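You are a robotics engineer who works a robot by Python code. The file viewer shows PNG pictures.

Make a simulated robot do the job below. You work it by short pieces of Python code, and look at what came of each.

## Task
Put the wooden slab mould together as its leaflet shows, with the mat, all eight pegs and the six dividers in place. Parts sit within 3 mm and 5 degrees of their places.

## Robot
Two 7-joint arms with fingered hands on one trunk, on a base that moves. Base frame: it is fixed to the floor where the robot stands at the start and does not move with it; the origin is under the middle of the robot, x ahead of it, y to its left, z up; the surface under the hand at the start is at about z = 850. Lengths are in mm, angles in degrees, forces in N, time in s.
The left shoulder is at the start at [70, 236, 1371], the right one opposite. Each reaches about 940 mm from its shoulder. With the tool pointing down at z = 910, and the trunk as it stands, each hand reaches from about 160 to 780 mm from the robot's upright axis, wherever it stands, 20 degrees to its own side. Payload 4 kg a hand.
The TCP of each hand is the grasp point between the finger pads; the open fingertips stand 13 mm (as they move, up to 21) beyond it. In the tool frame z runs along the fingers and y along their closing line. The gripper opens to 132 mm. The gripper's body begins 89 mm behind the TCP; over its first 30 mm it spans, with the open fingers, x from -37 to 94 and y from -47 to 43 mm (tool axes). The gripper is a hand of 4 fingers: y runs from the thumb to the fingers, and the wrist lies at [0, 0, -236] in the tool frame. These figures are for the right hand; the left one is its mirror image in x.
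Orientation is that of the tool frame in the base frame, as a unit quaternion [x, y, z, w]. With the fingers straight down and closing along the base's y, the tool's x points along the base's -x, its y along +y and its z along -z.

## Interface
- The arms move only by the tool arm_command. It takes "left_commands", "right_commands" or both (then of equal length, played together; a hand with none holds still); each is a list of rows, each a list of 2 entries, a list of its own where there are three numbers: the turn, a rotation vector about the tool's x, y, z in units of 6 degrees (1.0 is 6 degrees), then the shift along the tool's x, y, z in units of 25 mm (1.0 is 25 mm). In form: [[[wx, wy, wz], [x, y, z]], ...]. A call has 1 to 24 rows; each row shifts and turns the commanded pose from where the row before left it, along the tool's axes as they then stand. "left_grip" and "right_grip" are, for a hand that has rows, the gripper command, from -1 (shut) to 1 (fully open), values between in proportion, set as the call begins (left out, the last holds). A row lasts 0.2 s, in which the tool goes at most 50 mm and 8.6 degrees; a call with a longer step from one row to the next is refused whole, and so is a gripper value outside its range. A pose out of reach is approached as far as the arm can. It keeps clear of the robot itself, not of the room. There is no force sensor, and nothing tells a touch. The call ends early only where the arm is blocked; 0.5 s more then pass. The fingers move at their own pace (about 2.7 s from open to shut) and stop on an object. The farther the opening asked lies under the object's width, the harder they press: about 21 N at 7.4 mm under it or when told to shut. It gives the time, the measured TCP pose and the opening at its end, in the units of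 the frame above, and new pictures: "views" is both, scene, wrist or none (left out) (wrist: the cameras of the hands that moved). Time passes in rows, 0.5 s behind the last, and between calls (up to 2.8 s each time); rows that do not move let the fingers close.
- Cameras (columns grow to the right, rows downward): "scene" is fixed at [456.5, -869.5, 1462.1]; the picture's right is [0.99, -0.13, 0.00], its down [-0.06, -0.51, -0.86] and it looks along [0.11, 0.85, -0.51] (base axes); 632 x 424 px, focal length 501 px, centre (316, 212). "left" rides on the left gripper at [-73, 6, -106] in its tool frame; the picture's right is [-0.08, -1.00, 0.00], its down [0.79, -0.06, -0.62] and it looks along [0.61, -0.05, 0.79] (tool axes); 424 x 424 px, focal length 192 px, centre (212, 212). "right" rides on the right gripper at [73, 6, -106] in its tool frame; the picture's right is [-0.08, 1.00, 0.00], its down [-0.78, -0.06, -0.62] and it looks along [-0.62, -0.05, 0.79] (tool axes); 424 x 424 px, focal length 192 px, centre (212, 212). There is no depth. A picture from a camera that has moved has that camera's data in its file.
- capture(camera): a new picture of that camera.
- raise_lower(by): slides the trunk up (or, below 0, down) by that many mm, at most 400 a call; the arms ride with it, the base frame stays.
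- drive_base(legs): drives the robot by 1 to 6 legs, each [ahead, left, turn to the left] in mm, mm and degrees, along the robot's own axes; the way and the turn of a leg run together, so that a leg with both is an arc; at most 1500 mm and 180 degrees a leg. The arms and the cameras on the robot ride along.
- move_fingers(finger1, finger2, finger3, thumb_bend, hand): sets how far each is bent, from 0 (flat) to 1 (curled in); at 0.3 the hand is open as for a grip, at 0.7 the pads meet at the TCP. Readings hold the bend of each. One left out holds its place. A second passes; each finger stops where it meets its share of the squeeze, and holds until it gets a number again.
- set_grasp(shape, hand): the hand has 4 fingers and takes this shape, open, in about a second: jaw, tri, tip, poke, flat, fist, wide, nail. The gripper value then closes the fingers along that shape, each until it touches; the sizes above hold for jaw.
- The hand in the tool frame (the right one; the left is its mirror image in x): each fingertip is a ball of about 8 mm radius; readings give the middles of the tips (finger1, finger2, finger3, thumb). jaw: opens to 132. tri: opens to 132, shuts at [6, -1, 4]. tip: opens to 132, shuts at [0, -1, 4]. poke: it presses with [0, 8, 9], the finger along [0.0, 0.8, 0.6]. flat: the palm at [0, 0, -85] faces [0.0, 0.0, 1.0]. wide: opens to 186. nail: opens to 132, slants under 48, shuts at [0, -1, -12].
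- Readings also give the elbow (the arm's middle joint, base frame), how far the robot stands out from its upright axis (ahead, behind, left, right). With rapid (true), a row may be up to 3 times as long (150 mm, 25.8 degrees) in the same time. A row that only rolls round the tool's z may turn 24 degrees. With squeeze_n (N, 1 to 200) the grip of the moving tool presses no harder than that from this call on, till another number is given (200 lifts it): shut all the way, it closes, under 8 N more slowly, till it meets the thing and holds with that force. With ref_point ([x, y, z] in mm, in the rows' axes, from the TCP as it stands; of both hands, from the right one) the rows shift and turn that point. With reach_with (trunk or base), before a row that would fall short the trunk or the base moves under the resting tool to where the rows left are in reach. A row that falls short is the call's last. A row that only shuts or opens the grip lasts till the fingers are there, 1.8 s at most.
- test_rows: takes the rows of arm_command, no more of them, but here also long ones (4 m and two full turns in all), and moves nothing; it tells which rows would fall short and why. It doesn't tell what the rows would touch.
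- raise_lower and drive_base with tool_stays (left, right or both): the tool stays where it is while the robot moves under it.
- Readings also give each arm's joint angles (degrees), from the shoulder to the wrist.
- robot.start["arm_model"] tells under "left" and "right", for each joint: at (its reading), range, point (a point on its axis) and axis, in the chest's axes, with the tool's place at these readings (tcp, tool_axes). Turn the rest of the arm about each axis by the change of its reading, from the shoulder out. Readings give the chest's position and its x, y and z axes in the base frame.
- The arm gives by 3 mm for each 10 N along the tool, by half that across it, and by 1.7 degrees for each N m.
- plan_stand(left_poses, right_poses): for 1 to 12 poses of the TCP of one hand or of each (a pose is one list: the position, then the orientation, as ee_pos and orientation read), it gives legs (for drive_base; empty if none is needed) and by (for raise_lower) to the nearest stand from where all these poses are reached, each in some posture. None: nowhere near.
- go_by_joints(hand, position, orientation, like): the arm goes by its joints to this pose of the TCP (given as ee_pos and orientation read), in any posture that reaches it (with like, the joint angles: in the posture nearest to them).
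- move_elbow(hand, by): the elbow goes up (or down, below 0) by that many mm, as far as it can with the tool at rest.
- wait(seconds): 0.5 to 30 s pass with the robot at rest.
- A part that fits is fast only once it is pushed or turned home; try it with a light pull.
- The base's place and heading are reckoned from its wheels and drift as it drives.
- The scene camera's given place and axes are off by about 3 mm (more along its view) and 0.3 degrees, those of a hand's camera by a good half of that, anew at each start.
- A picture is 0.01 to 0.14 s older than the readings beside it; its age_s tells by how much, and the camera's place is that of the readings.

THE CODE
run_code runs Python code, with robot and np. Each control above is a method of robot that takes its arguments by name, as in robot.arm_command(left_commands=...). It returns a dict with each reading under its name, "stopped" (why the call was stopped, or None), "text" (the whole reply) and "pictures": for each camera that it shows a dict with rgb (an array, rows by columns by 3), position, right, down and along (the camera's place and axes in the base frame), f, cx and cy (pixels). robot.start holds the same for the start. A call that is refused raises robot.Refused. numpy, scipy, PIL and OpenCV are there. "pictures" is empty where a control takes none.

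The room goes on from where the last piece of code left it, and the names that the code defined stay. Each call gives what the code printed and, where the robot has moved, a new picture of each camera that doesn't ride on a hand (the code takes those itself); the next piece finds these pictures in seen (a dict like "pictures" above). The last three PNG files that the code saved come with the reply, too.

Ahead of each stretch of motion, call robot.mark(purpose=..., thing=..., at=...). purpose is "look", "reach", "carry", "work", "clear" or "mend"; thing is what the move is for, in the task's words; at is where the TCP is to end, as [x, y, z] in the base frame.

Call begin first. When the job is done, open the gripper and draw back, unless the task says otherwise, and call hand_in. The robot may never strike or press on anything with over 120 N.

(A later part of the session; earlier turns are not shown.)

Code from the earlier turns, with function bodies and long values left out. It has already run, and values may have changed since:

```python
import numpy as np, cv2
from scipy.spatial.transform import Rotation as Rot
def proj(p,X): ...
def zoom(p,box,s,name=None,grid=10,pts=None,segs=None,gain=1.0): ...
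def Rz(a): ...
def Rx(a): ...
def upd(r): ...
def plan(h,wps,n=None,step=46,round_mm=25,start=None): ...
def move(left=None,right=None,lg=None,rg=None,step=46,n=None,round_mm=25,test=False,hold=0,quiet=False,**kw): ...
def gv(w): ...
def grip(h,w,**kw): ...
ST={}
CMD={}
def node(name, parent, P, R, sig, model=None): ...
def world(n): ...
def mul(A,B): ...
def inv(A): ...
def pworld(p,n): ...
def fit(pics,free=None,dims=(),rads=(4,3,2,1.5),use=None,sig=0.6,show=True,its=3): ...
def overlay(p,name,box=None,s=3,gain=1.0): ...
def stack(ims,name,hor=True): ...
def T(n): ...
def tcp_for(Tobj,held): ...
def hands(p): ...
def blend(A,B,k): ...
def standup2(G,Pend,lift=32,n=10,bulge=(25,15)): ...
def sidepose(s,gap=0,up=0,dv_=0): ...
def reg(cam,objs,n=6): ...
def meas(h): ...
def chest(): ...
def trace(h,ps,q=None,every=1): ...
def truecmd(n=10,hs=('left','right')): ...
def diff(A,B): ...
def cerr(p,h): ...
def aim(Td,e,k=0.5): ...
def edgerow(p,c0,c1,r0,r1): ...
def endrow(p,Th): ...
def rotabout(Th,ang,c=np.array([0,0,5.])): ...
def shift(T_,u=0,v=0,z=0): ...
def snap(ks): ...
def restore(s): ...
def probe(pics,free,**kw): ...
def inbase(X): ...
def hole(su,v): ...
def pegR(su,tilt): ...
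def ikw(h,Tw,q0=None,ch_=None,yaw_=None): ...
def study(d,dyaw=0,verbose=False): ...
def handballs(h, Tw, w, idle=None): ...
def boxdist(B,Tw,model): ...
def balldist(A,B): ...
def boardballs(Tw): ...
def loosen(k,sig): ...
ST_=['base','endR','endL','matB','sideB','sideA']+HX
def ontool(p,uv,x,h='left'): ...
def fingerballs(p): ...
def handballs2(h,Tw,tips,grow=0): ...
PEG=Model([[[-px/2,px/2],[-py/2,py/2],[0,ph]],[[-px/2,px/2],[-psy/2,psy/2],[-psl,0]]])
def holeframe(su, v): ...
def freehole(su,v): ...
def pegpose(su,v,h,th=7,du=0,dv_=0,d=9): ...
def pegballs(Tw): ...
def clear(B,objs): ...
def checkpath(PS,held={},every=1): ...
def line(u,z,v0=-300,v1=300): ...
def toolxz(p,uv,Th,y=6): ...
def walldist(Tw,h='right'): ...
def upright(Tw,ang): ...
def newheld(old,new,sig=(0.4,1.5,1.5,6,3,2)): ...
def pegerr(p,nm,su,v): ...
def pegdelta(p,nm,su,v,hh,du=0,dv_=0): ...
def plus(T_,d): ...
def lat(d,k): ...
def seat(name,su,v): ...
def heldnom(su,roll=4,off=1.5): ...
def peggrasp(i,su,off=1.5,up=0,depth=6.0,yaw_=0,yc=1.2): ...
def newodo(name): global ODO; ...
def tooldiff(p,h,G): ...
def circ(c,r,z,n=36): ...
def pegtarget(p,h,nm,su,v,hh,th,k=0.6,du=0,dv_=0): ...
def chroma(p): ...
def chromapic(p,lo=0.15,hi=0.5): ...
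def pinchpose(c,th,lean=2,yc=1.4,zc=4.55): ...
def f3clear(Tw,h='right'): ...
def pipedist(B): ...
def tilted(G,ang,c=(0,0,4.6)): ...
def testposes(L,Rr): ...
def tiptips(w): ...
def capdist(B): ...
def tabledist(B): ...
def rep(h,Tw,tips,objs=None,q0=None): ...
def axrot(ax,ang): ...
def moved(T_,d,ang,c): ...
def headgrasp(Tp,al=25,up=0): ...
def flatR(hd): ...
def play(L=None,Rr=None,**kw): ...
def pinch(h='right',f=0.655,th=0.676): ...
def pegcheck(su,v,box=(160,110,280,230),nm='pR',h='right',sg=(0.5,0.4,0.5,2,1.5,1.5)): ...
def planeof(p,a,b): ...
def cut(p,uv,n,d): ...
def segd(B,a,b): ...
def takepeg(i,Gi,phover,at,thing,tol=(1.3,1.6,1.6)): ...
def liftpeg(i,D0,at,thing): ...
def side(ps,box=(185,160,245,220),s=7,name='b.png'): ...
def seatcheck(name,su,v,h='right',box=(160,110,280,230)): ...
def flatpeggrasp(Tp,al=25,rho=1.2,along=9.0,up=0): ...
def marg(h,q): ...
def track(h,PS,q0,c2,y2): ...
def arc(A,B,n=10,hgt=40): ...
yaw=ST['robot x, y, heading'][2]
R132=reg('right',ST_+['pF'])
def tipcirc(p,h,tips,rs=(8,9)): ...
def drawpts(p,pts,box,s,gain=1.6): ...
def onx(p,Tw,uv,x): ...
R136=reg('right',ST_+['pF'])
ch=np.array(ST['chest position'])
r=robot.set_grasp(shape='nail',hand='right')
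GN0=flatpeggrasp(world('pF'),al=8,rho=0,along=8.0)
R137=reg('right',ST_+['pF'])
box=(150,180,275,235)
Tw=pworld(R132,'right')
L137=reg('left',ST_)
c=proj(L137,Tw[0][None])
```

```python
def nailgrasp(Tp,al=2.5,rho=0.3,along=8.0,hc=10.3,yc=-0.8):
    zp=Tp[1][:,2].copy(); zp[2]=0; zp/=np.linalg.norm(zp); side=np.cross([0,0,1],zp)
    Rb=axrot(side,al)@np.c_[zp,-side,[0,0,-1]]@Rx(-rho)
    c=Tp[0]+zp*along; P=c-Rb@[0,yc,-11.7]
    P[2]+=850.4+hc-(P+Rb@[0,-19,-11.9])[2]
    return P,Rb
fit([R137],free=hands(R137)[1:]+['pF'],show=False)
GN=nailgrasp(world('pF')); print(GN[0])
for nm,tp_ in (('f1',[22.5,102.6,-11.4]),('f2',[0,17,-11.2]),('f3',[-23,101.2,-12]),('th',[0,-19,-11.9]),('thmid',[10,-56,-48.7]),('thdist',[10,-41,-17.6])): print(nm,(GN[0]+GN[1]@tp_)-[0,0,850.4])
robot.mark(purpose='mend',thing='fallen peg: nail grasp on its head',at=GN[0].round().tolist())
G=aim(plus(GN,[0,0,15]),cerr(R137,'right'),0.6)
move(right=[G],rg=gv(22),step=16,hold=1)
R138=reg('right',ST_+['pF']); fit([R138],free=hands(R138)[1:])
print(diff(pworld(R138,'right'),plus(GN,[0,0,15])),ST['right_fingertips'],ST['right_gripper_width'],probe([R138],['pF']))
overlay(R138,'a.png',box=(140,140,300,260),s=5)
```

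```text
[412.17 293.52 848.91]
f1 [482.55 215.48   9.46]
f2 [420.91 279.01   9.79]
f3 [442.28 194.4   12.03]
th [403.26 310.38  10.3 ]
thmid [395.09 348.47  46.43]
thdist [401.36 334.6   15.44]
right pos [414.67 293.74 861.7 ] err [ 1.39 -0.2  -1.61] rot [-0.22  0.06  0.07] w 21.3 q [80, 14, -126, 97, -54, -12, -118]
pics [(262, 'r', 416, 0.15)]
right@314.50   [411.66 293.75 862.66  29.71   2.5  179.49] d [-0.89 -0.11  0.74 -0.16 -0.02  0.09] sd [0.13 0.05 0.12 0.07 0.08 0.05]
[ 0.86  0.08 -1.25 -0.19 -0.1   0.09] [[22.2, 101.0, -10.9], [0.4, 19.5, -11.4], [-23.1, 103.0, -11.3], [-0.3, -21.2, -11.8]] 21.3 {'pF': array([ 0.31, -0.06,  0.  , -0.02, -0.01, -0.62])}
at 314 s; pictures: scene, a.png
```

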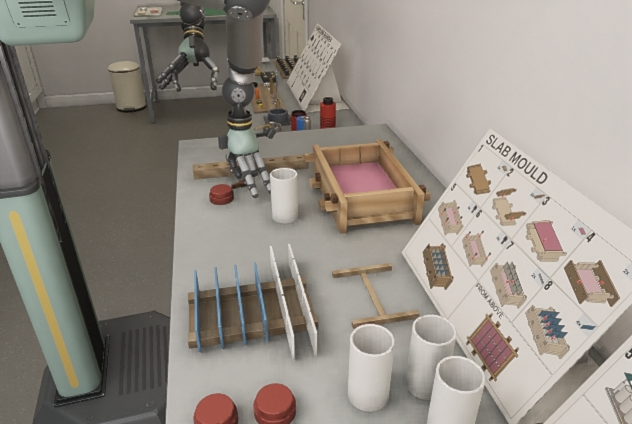

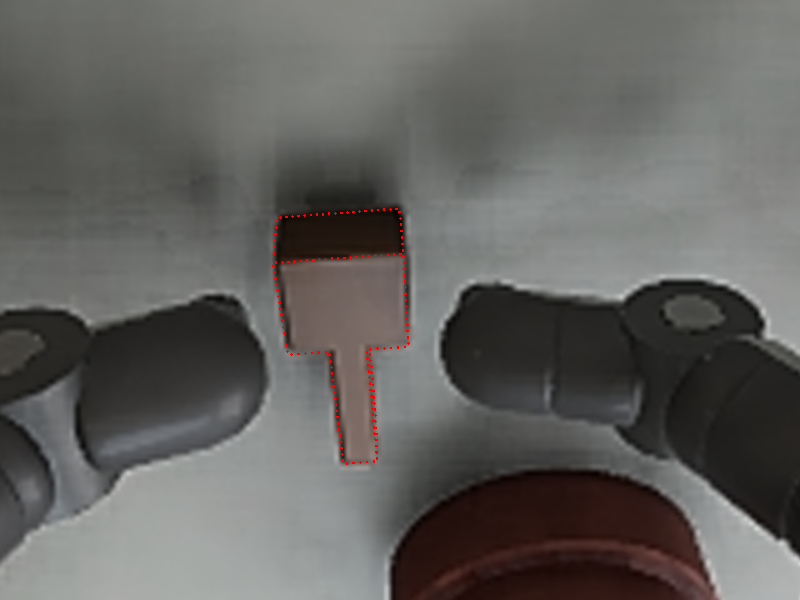

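```python
fit([R138],free=hands(R138)[1:]+['pF'],show=False)
GN=nailgrasp(world('pF'))
G=aim(GN,cerr(R138,'right'),0.5); print(cerr(R138,'right'))
G=(np.r_[G[0][:2],GN[0][2]-0.5],G[1])
move(right=[plus(G,[0,0,4]),G],n=3,round_mm=0)
def nailstate():
    p=reg('right',ST_+['pF']); fit([p],free=hands(p)[1:],show=False); Tw=pworld(p,'right')
    print('off',diff(Tw,GN),'cerr',cerr(p,'right')); print(ST['right_fingertips'],ST['right_gripper_width'])
    print('heights f1 f2 th',[round((Tw[0]+Tw[1]@t_)[2]-850.4,2) for t_ in ([22.4,102,-11.2],[0,19,-11.3],[0,-21,-11.85])],'peg',probe([p],['pF']))
    overlay(p,'a.png',box=(140,160,300,280),s=5); return p
R139=nailstate()
```

```text
[-0.02 -0.32 -0.65 -0.32  0.02  0.12]
right pos [411.06 292.16 846.7 ] err [-1.45 -1.39 -1.71] rot [-0.26 -0.07  0.13] w 21.3 q [79, 13, -126, 95, -53, -12, -119]
off [-0.46 -0.39 -0.51 -0.18 -0.11  0.24] cerr [-0.46 -0.55 -0.01 -0.34 -0.1   0.3 ]
[[22.2, 101.0, -10.9], [0.4, 19.5, -11.4], [-23.1, 103.0, -11.3], [-0.3, -21.2, -11.8]] 21.3
heights f1 f2 th [np.float64(9.13), np.float64(9.46), np.float64(9.65)] peg {'pF': array([-1.72, -0.61,  0.  ,  0.  ,  0.01, -0.56])}
at 315 s; pictures: scene, a.png
```

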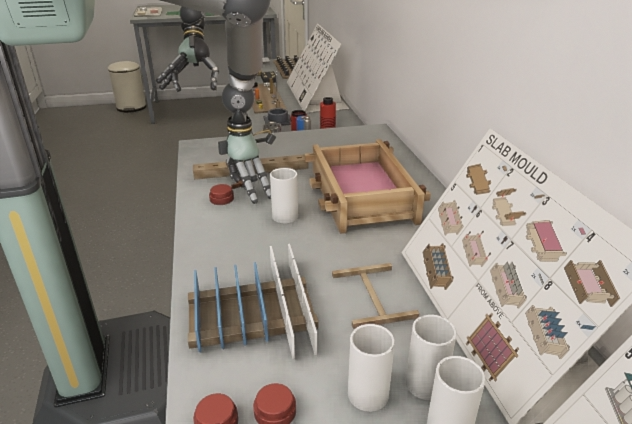

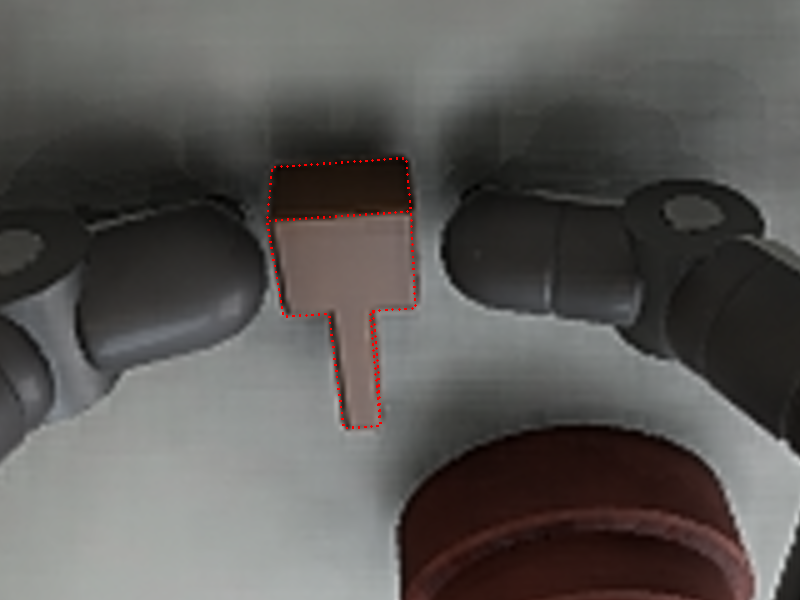

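```python
grip('right',10.5)
R140=nailstate(); print(ST['right_bend'])
```

```text
right pos [412.66 290.15 848.8 ] err [ 0.14 -3.39  0.39] rot [-0.9  -0.35 -0.08] w 14.1 q [79, 13, -126, 95, -54, -12, -119]
  tips [[22.5, 95.8, -6.6], [-0.4, 13.8, -11.8], [-23.0, 93.2, -4.9], [0.4, -15.2, -13.0]]
off [ 1.96 -2.5   0.97 -0.86 -0.46  0.16] cerr [ 1.95 -2.66  1.47 -1.02 -0.45  0.23]
[[22.5, 95.8, -6.6], [-0.4, 13.8, -11.8], [-23.0, 93.2, -4.9], [0.4, -15.2, -13.0]] 14.1
heights f1 f2 th [np.float64(11.96), np.float64(11.19), np.float64(10.85)] peg {'pF': array([-4.82,  1.14, -0.  ,  0.01,  0.01,  1.27])}
[0.07, 0.72, 0.09, 0.56]
at 317 s; pictures: scene, a.png
```

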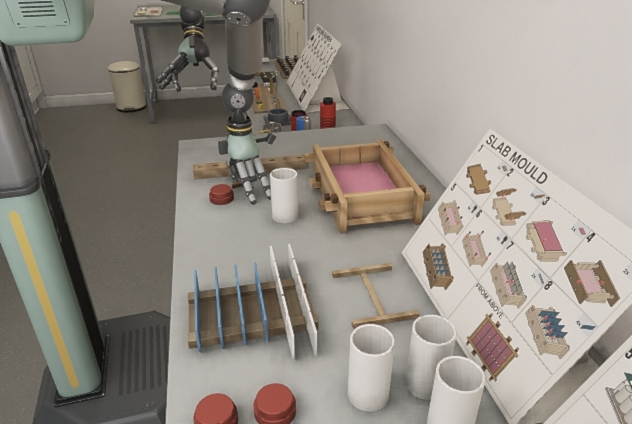

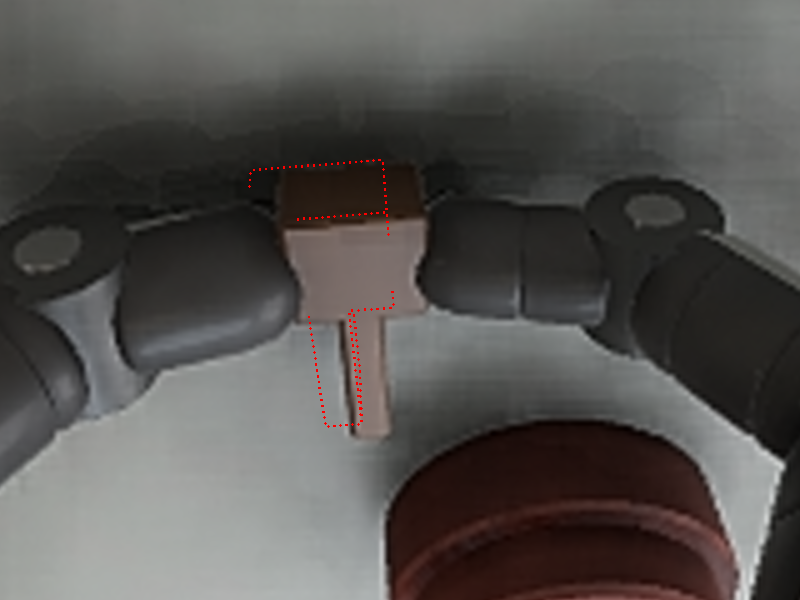

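```python
robot.mark(purpose='mend',thing='fallen peg: lift it',at=(CMD['right'][0]+[0,0,16]).round().tolist())
move(right=[plus(CMD['right'],[0,0,8]),plus(CMD['right'],[0,0,16])],n=2,round_mm=0)
print(ST['right_fingertips'],ST['right_bend'],ST['right_gripper_width'])
D0=mul(inv(pworld(R139,'right')),world('pF')); print(D0)
node('pR','right',D0[0]+[-1,2.5,0],D0[1],[1.5,2,1.5,4,4,4],PEG)
R141=reg('right',ST_+['pR']); fit([R141],free=hands(R141)[1:],show=False)
overlay(R141,'a.png',box=(140,160,300,280),s=5)
side([R140,R141],box=(180,180,250,260))
```

```text
right pos [411.36 291.65 864.3 ] err [-1.15 -1.89 -0.11] rot [-0.06  0.1   0.13] w 13.3 q [80, 14, -125, 97, -55, -12, -118]
[[22.6, 86.0, 0.0], [0.4, 14.3, -11.5], [-22.4, 88.6, -1.1], [-0.2, -15.5, -12.8]] [0.18, 0.72, 0.14, 0.56] 13.3
(array([-7.22, -0.95, -7.31]), array([[-0.04, -0.  ,  1.  ],
       [ 0.01,  1.  ,  0.  ],
       [-1.  ,  0.01, -0.04]]))
at 318 s; pictures: scene, a.png, b.png
```

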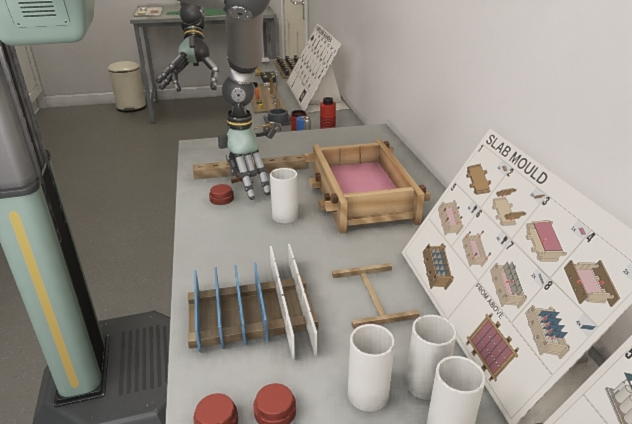

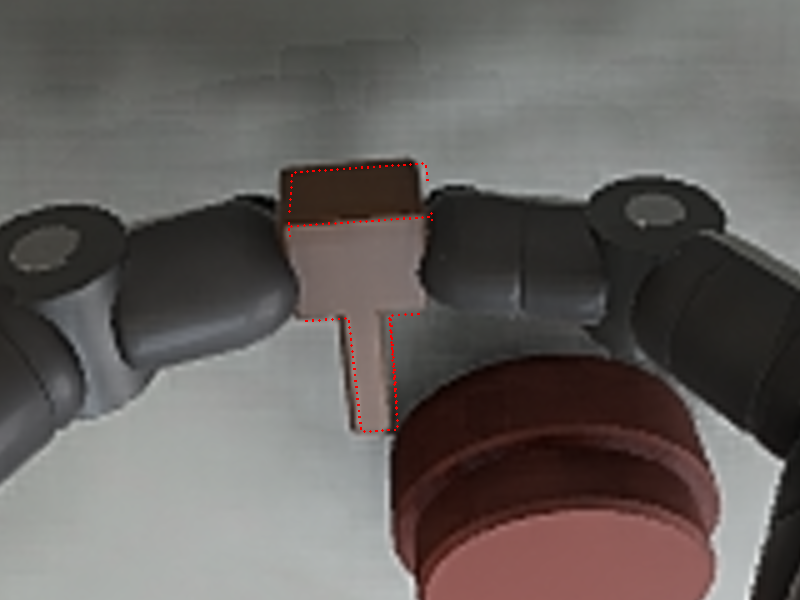

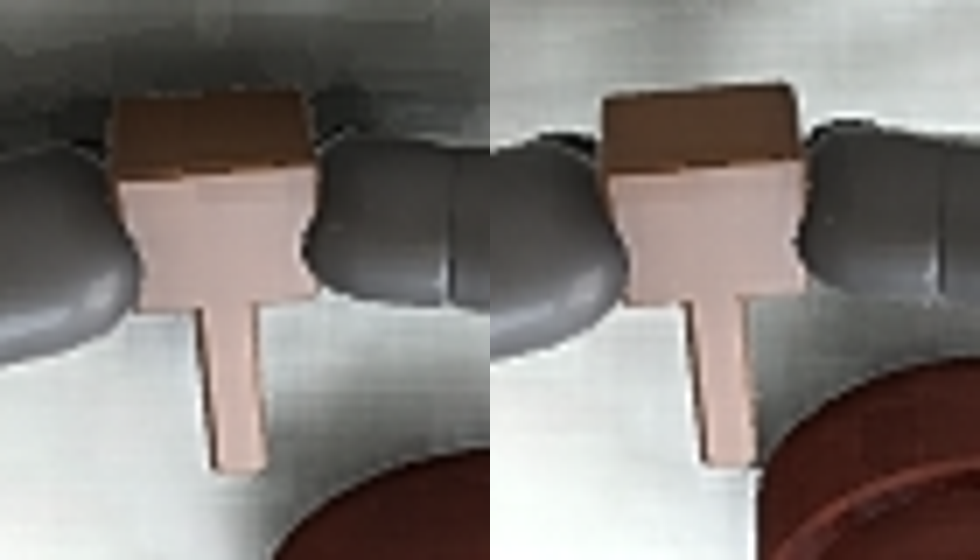

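```python
r=robot.wait(seconds=2.5); upd(r); print(ST['right_fingertips'],ST['right_bend'],ST['right_gripper_width'])
R142=reg('right',ST_+['pR'])
side([R140,R141,R142],box=(180,180,250,260),s=6)
```

```text
[[23.2, 78.0, 4.1], [0.4, 14.3, -11.5], [-22.4, 88.6, -1.1], [-0.2, -15.5, -12.8]] [0.26, 0.72, 0.14, 0.56] 13.7
at 320 s; pictures: scene, b.png
```

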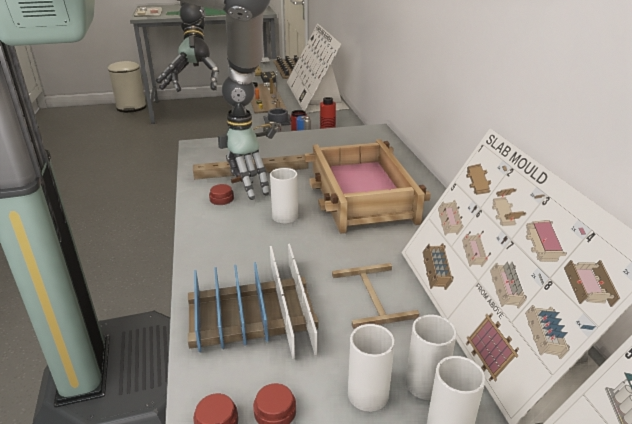

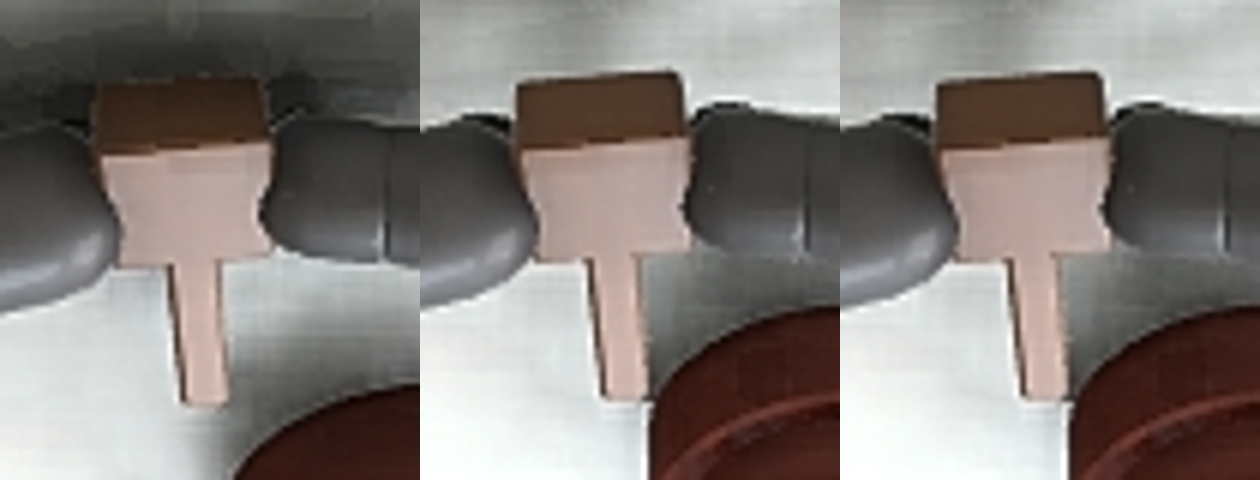

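```python
r=robot.move_fingers(finger1=0.0,finger3=0.0,hand='right'); upd(r); print(ST['right_fingertips'],ST['right_bend'],ST['right_shape'])
R143=reg('right',ST_+['pR'])
side([R141,R142,R143],box=(180,180,250,260),s=6)
```

```text
[[23.4, 100.5, -11.1], [0.4, 14.3, -11.5], [-22.8, 93.1, -4.1], [-0.2, -15.5, -12.8]] [0.03, 0.72, 0.1, 0.56] fingers
at 321 s; pictures: scene, b.png
```

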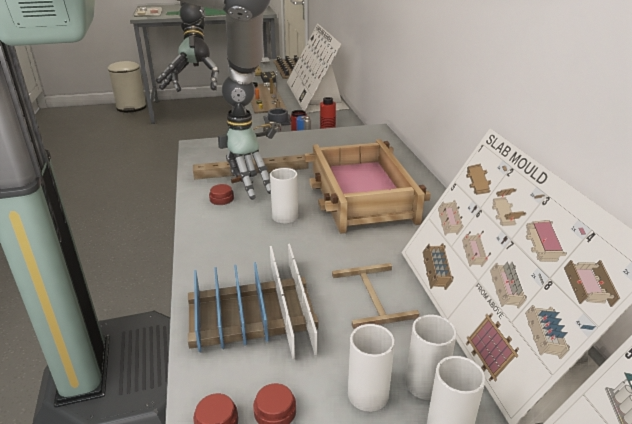

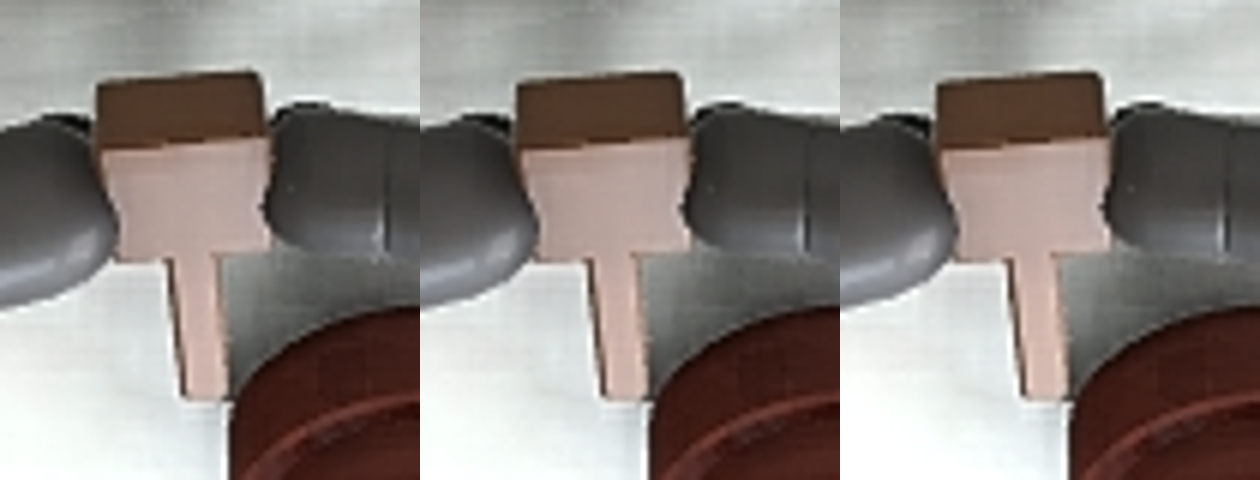

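```python
fit([R143],free=hands(R143)[1:],show=False)
node('pR','right',D0[0]+[-1,1.8,0],D0[1],[1.2,2,0.7,3,3,3],PEG)
R143=reg('right',ST_+['pR']); fit([R143],free=hands(R143)[1:],show=False); fit([R143],free=['pR'],rads=(2,1.5,1.2)); print(T('pR'))
overlay(R143,'a.png',box=(170,180,260,260),s=9)
def pegposeN(hh,th=0,du=0,dv_=0):
    Tp=pegpose(-1,128,hh,th=th,du=du,dv_=dv_); return Tp[0],Tp[1]@Rz(180)
Tt=tcp_for(pegposeN(8,du=-9),'pR'); print(Tt)
C=CMD['right']
def eul(hd,pit):
    zp=np.array([np.cos(np.radians(hd)),np.sin(np.radians(hd)),0]); sd=np.cross([0,0,1],zp); return axrot(sd,pit)@np.c_[zp,-sd,[0,0,-1]]
print(diff((C[0],eul(29.7,2.5)),C),diff((Tt[0],eul(4.3,-87.5)),Tt))
wr=[(np.array([425,296,905.]),eul(27,-8)),(np.array([490,308,945.]),eul(17,-45)),(Tt[0]+[-30,-2,2],blend((Tt[0],eul(8,-78)),Tt,0.5)[1]),Tt]
PR=plan('right',wr,step=25,round_mm=20); print(len(PR))
ST['right_fingertips'][2]=[-22.8,95,-5]
checkpath({'right':PR},held={'right':'pR'}); print([round(capdist(handballs2('right',P_,ST['right_fingertips']))) for P_ in PR])
testposes(None,PR+[tcp_for(pegposeN(2),'pR'),tcp_for(pegposeN(-20),'pR')])
for hh in (2,-10,-20): rep('right',tcp_for(pegposeN(hh),'pR'),ST['right_fingertips'],q0=[69,0,-140,81,-50,-94,-78])
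```

```text
pics [(268, 'r', 410, 0.16)]
pR             [ -7.17   0.15  -7.46 153.03  84.51 151.7 ] d [ 1.06 -0.71 -0.15  2.04  2.31  1.06] sd [0.39 0.12 0.56 1.23 0.83 0.39]
(array([-7.17,  0.15, -7.46]), array([[-0.09, -0.02,  1.  ],
       [ 0.04,  1.  ,  0.03],
       [-1.  ,  0.05, -0.08]]))
(array([596.15, 322.2 , 954.  ]), array([[ 0.09,  0.03,  1.  ],
       [ 0.02, -1.  ,  0.03],
       [ 1.  ,  0.02, -0.09]]))
[0.   0.   0.   0.1  0.16 0.97] [ 0.    0.    0.    1.42 -2.39  2.65]
23
 | r [415. 294. 871.] holder 26.0 pipe 56 peg: holder 53.4 pipe 154 | L-R 298
 | r [419. 295. 884.] holder 32.4 pipe 56 peg: holder 54.9 pipe 152 | L-R 300
 | r [424. 296. 900.] holder 40.9 pipe 54 peg: holder 60.4 pipe 151 | L-R 301
 | r [430. 297. 908.] holder 46.2 pipe 53 peg: holder 64.3 pipe 149 | L-R 300
 | r [438. 298. 913.] holder 49.0 pipe 52 peg: holder 66.6 pipe 147 | L-R 300
 | r [445. 300. 917.] holder 51.9 pipe 52 peg: holder 68.8 pipe 146 | L-R 300
 | r [452. 301. 922.] holder 54.9 pipe 50 peg: holder 71.0 pipe 145 | L-R 300
 | r [460. 302. 926.] holder 58.0 pipe 49 peg: holder 72.7 pipe 144 | L-R 300
 | r [467. 304. 931.] holder 61.2 pipe 48 peg: holder 72.9 pipe 143 | L-R 300
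 | r [474. 305. 935.] holder 64.4 pipe 48 peg: holder 73.2 pipe 143 | L-R 300
 | r [482. 306. 940.] holder 67.7 pipe 47 peg: holder 73.7 pipe 143 | L-R 301
 | r [489. 308. 944.] holder 70.8 pipe 48 peg: holder 74.2 pipe 143 | L-R 301
 | r [497. 309. 946.] holder 71.6 pipe 49 peg: holder 73.6 pipe 143 | L-R 302
 | r [506. 311. 947.] holder 71.6 pipe 50 peg: holder 72.6 pipe 144 | L-R 303
 | r [514. 312. 949.] holder 71.6 pipe 52 peg: holder 71.7 pipe 145 | L-R 303
 | r [523. 313. 950.] endL 67.8 pipe 55 peg: endL 66.6 pipe 147 | L-R 300
 | r [531. 315. 951.] endL 61.5 pipe 58 peg: endL 58.4 pipe 149 | L-R 298
 | r [540. 316. 952.] endL 55.5 pipe 61 peg: endL 49.2 pipe 151 | L-R 294
 | r [548. 317. 953.] endL 50.0 pipe 65 peg: endL 39.3 pipe 154 | L-R 291
 | r [557. 319. 955.] endL 44.5 pipe 70 peg: endL 29.6 pipe 157 | L-R 287
 | r [568. 320. 956.] sideA 35.7 pipe 75 peg: endL 18.5 pipe 161 | L-R 282
 | r [586. 322. 955.] sideA 19.7 pipe 82 peg: endL 8.7 pipe 168 | L-R 275
 | r [596. 322. 954.] sideA 11.1 pipe 86 peg: endL 8.0 pipe 173 | L-R 271
[38, 43, 53, 62, 68, 73, 78, 83, 88, 92, 96, 99, 99, 99, 98, 94, 89, 85, 80, 74, 66, 62, 61]
Traceback (most recent call last):
  File "code240", line 16, in <module>
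    testposes(None,PR+[tcp_for(pegposeN(2),'pR'),tcp_for(pegposeN(-20),'pR')])
    ~~~~~~~~~^^^^^^^^^^^^^^^^^^^^^^^^^^^^^^^^^^^^^^^^^^^^^^^^^^^^^^^^^^^^^^^^^
  File "code152", line 11, in testposes
    print(robot.test_rows(**a)['text'].split('\n')[0])
          ~~~~~~~~~~~~~~~^^^^^
Refused: the rows must be a list of 1 to 24 entries
at 321 s; pictures: a.png
```

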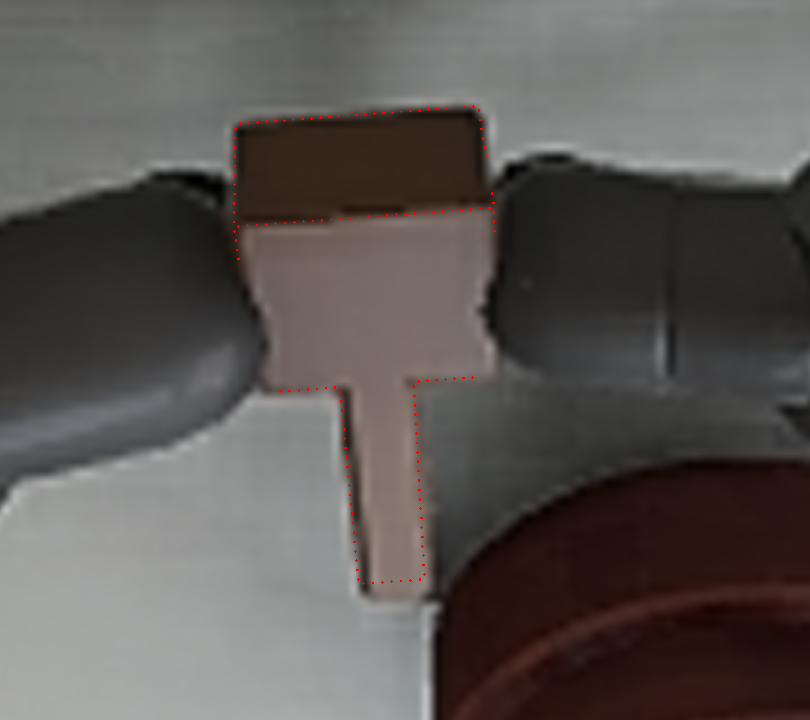

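```python
node('pR','right',D0[0]+[-0.5,1.1,-0.2],Rot.from_rotvec(np.radians([1.5,-1,1])).as_matrix()@D0[1],[1.0,1,0.6,3,1.5,3],PEG)
fit([R143],free=['pR'],rads=(2.5,2,1.5,1.2)); print(T('pR'))
overlay(R143,'a.png',box=(170,180,260,260),s=9)
Tt=tcp_for(pegposeN(8,du=-9),'pR'); print(Tt)
wr=[(np.array([425,296,905.]),eul(27,-8)),(np.array([490,308,945.]),eul(17,-45)),(Tt[0]+[-30,-2,2],blend((Tt[0],eul(8,-78)),Tt,0.5)[1]),Tt]
PR=plan('right',wr,n=21,round_mm=20); print(len(PR))
testposes(None,PR+[tcp_for(pegposeN(2),'pR'),tcp_for(pegposeN(-20),'pR')])
for hh in (2,-10,-20): rep('right',tcp_for(pegposeN(hh),'pR'),ST['right_fingertips'],q0=[69,0,-140,81,-50,-94,-78])
print(max(np.linalg.norm(diff(a,b)[3:]) for a,b in zip(PR[:-1],PR[1:])))
```

```text
pics [(268, 'r', 411, 0.16)]
pR             [ -7.25   0.13  -7.79 140.9   85.3  139.51] d [ 0.48 -0.02 -0.28  0.99  2.06  0.14] sd [0.37 0.12 0.48 1.26 0.74 0.41]
(array([-7.25,  0.13, -7.79]), array([[-0.06, -0.02,  1.  ],
       [ 0.05,  1.  ,  0.03],
       [-1.  ,  0.05, -0.06]]))
(array([596.34, 322.14, 954.23]), array([[ 0.06,  0.02,  1.  ],
       [ 0.02, -1.  ,  0.02],
       [ 1.  ,  0.02, -0.06]]))
21
every row is in reach
[605. 323. 948.] ['sideA 38.8', 'sideA 14.5', 'sideA 1.8', 'sideA 10.5'] body holder 42.8 table 60.2 cap 53 pipe 90 ([65, 0, -137, 75, -50, -100, -81], 0.0)
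[605. 323. 936.] ['sideA 27.5', 'sideA 5.2', 'sideA 1.9', 'sideA 1.3'] body holder 32.4 table 48.2 cap 43 pipe 90 ([64, -2, -139, 72, -49, -99, -80], 0.0)
[605. 323. 926.] ['sideA 18.5', 'sideA 2.7', 'sideA 2.0', 'sideA -0.5'] body holder 24.2 table 38.2 cap 35 pipe 90 ([63, -3, -141, 70, -48, -97, -80], 0.0)
4.798356607130768
at 321 s; pictures: scene, a.png
```

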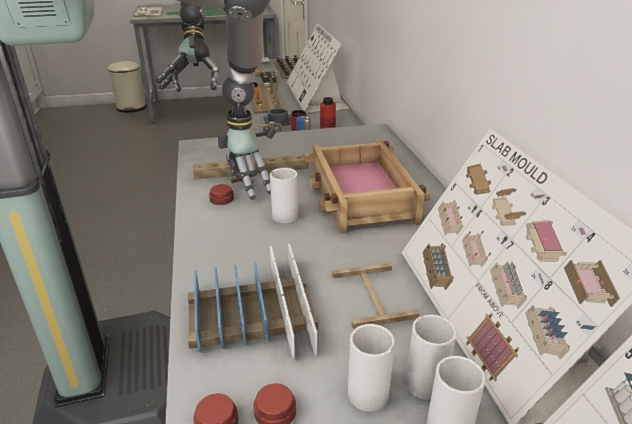

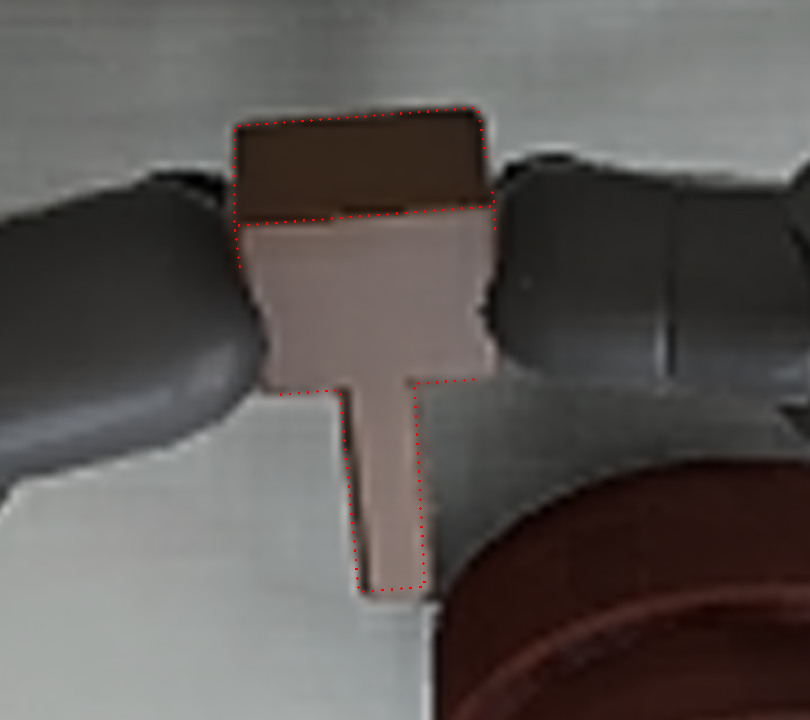

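```python
robot.mark(purpose='carry',thing='peg into the near-left end-board tenon',at=[605,323,930])
play(None,PR)
print(ST['right_fingertips'],ST['right_bend'],ST['right_elbow'],ST['chest position'])
R144=pegcheck(-1,128,box=(150,160,280,290),sg=(0.4,0.6,0.4,2,1,1.5))
side([R143,R144],box=(180,180,250,260),s=6)
```

```text
right pos [594.78 322.55 954.1 ] err [-1.56  0.42 -0.13] rot [ 0.1  -0.03  0.08] w 107.0 q [69, 1, -144, 82, -22, -101, -103]
[[23.3, 103.8, -14.1], [0.4, 14.3, -11.5], [-23.3, 93.9, -4.5], [-0.2, -15.5, -12.8]] [0.0, 0.72, 0.09, 0.56] [414.6, 143.9, 1276.8] [2.5, 303.7, 1424.4]
in hand [-7.06  0.18 -7.74] cerr [-1.41  0.53  0.64  0.1  -0.03  0.01]
pR tip [-110.82    0.59    8.82] axis meets top at u 110.79 v 0.59 free 93.77..107.45 -> centre 100.61 lean u -0.2 v 0.0 yaw -0.0
at 326 s; pictures: scene, a.png, b.png
```

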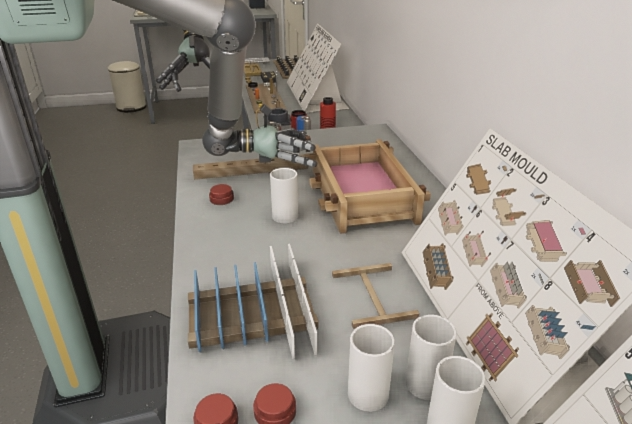

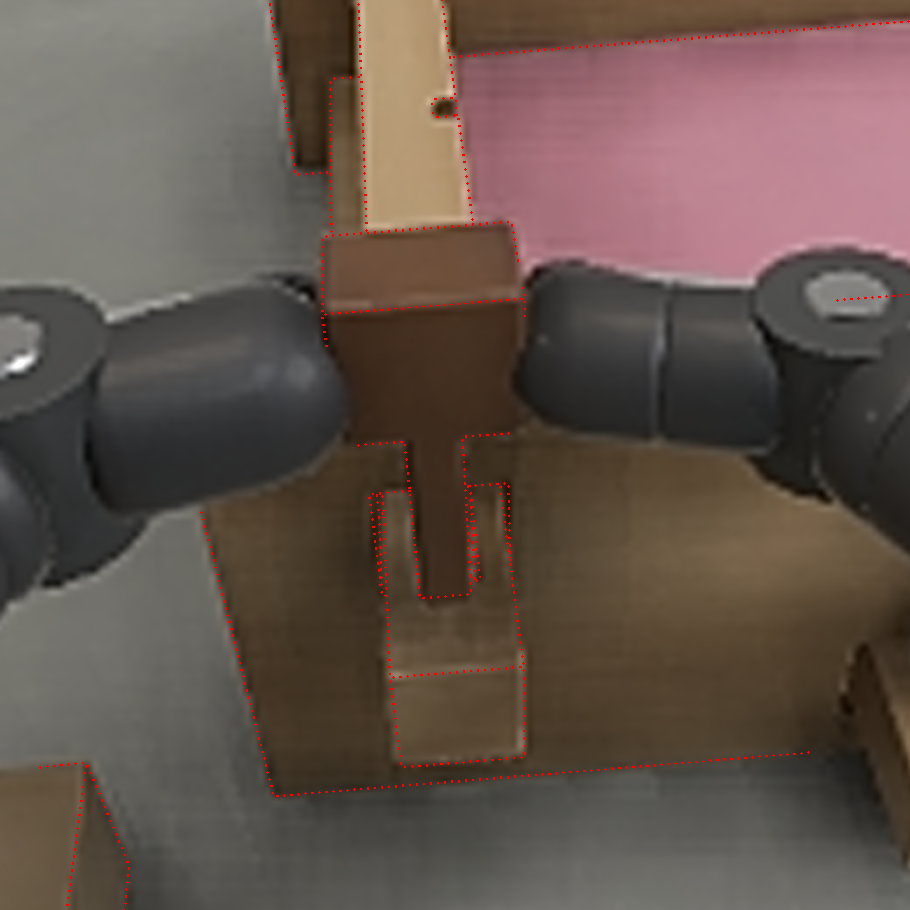

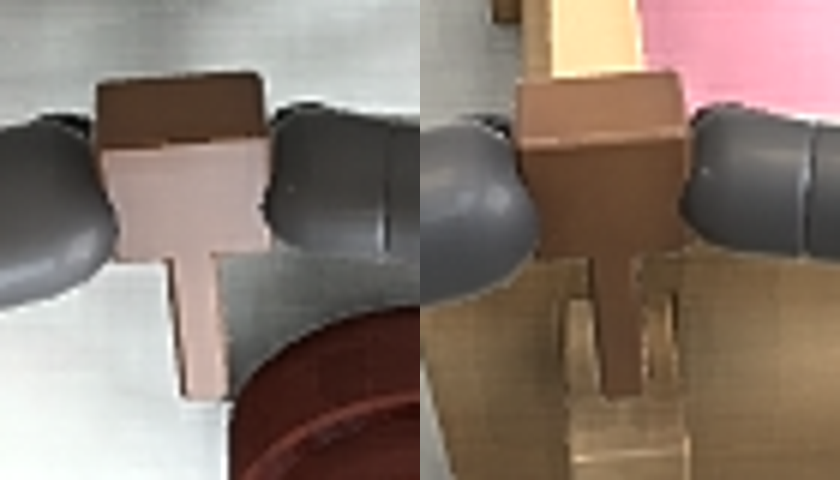

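```python
d=pegdelta(R144,'pR',-1,128,2.8,du=-0.5); print(d)
move(right=[plus(CMD['right'],[d[0]*0.7,d[1],d[2]*0.4]),plus(CMD['right'],d+[-0.5,0.2,0.3])],n=3,round_mm=0)
print(ST['right_fingertips'])
R145=pegcheck(-1,128,box=(150,160,280,290),sg=(0.2,0.4,0.2,1,0.5,1))
```

```text
[ 9.71  0.13 -6.04]
right pos [606.78 321.61 947.7 ] err [ 1.23 -0.86 -0.79] rot [ 0.01 -0.11  0.  ] w 107.0 q [69, 0, -145, 80, -22, -99, -102]
[[23.3, 103.8, -14.1], [0.4, 14.3, -11.5], [-23.3, 93.9, -4.5], [-0.2, -15.5, -12.8]]
in hand [-7.04  0.16 -7.76] cerr [-0.06 -0.88  0.07  0.05 -0.06  0.  ]
pR tip [-100.33   -1.11    2.55] axis meets top at u 100.31 v -1.09 free 93.77..107.45 -> centre 100.61 lean u -0.4 v -0.3 yaw 0.0
at 327 s; pictures: scene, a.png
```

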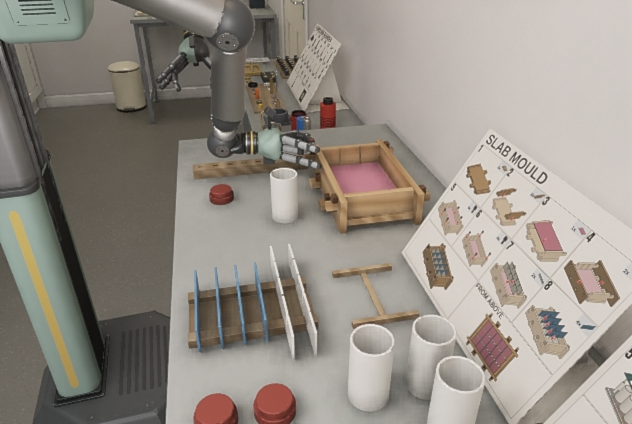

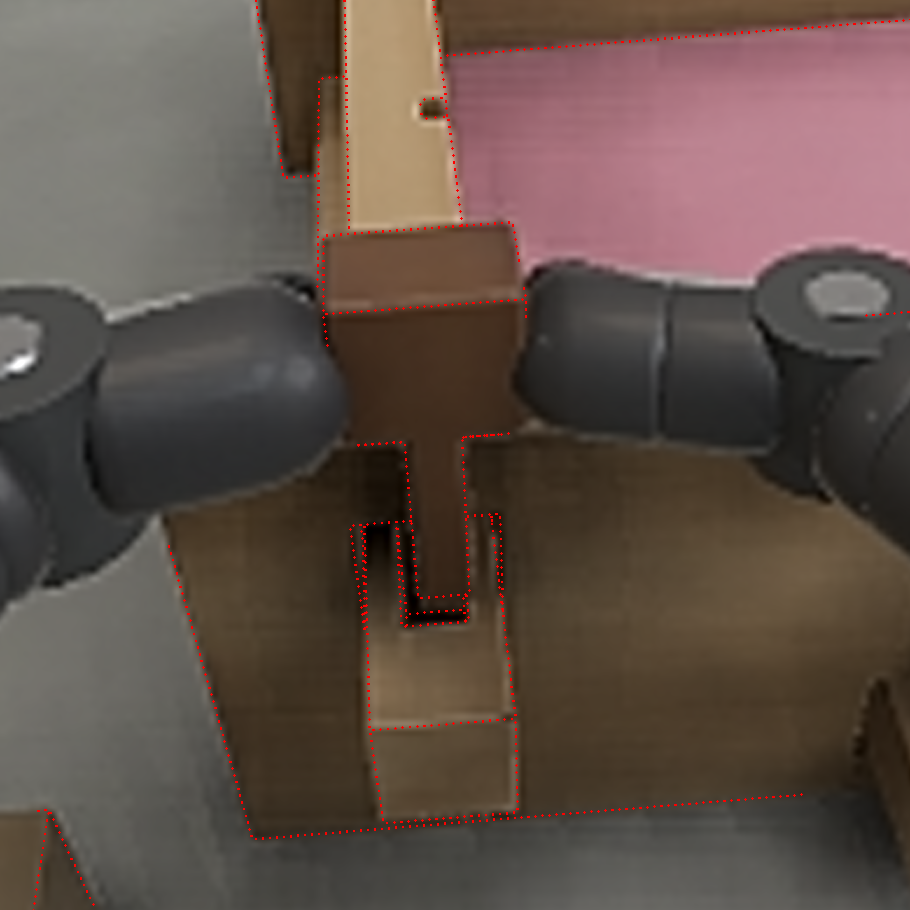

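```python
d=pegdelta(R145,'pR',-1,128,-1.3); print(d)
move(right=[plus(CMD['right'],[d[0],d[1]*0.85,-0.8]),plus(CMD['right'],[d[0],d[1]*0.85,d[2]])],n=2,round_mm=0)
print(ST['right_fingertips'])
R146=pegcheck(-1,128,box=(150,160,280,290),sg=(0.4,0.4,0.3,1,0.7,1)); side([R144,R145,R146],box=(180,180,250,260),s=6)
```

```text
[-0.36  1.1  -3.85]
right pos [608.08 323.2  944.6 ] err [ 2.9  -0.2  -0.04] rot [ 0.02 -0.03  0.16] w 107.0 q [68, 0, -145, 78, -22, -99, -102]
[[23.3, 103.8, -14.1], [0.4, 14.3, -11.5], [-23.3, 93.9, -4.5], [-0.2, -15.5, -12.8]]
in hand [-6.99  0.11 -7.83] cerr [0.36 0.29 0.05 0.09 0.02 0.05]
pR tip [-100.15    1.03   -1.25] axis meets top at u 100.16 v 1.02 free 93.77..107.45 -> centre 100.61 lean u -0.4 v -0.3 yaw 0.2
at 327 s; pictures: scene, a.png, b.png
```

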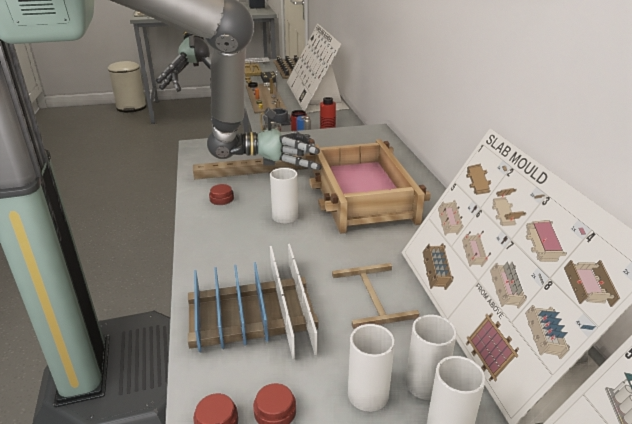

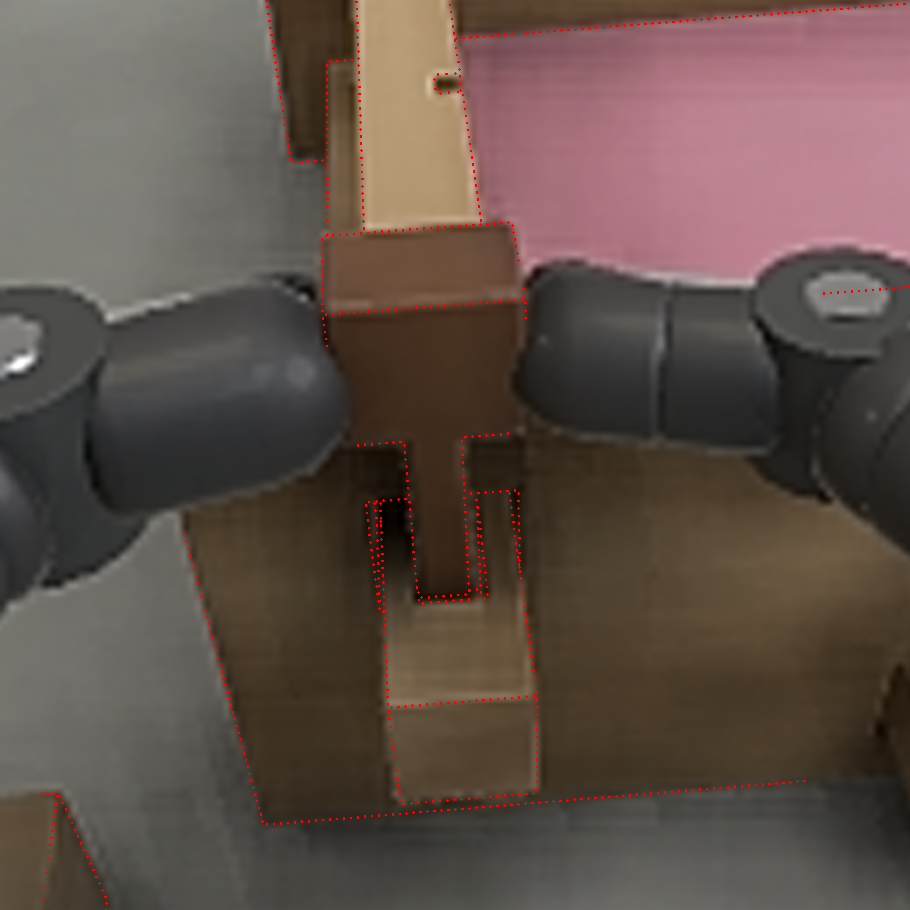

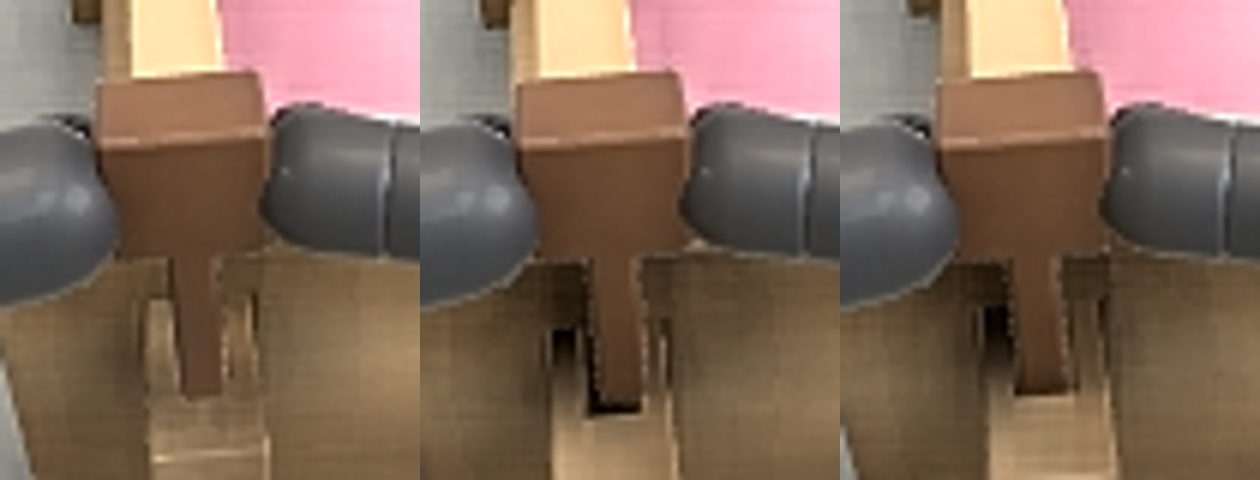

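```python
robot.mark(purpose='work',thing='peg: push home in the near-left end-board tenon',at=[605,323,928])
move(right=[shift(CMD['right'],u=-0.3,v=-0.4,z=-2),shift(CMD['right'],u=-0.4,v=-0.5,z=-6)],n=2,round_mm=0)
print(ST['right_fingertips'])
R147=pegcheck(-1,128,box=(150,160,280,290),sg=(0.4,0.4,0.3,1,0.7,1)); side([R145,R146,R147],box=(180,180,250,260),s=6)
```

```text
right pos [605.98 322.81 937.9 ] err [ 1.16 -0.06 -0.74] rot [ 0.1  -0.03  0.24] w 107.0 q [68, -1, -146, 77, -22, -98, -102]
[[23.3, 103.8, -14.1], [0.4, 14.3, -11.5], [-23.3, 93.9, -4.5], [-0.2, -15.5, -12.8]]
in hand [-6.93  0.11 -7.89] cerr [0.1  0.62 0.55 0.09 0.03 0.05]
pR tip [-100.62    0.88   -6.69] axis meets top at u 100.73 v 0.84 free 93.77..107.45 -> centre 100.61 lean u -0.9 v -0.4 yaw 0.4
at 328 s; pictures: scene, a.png, b.png
```

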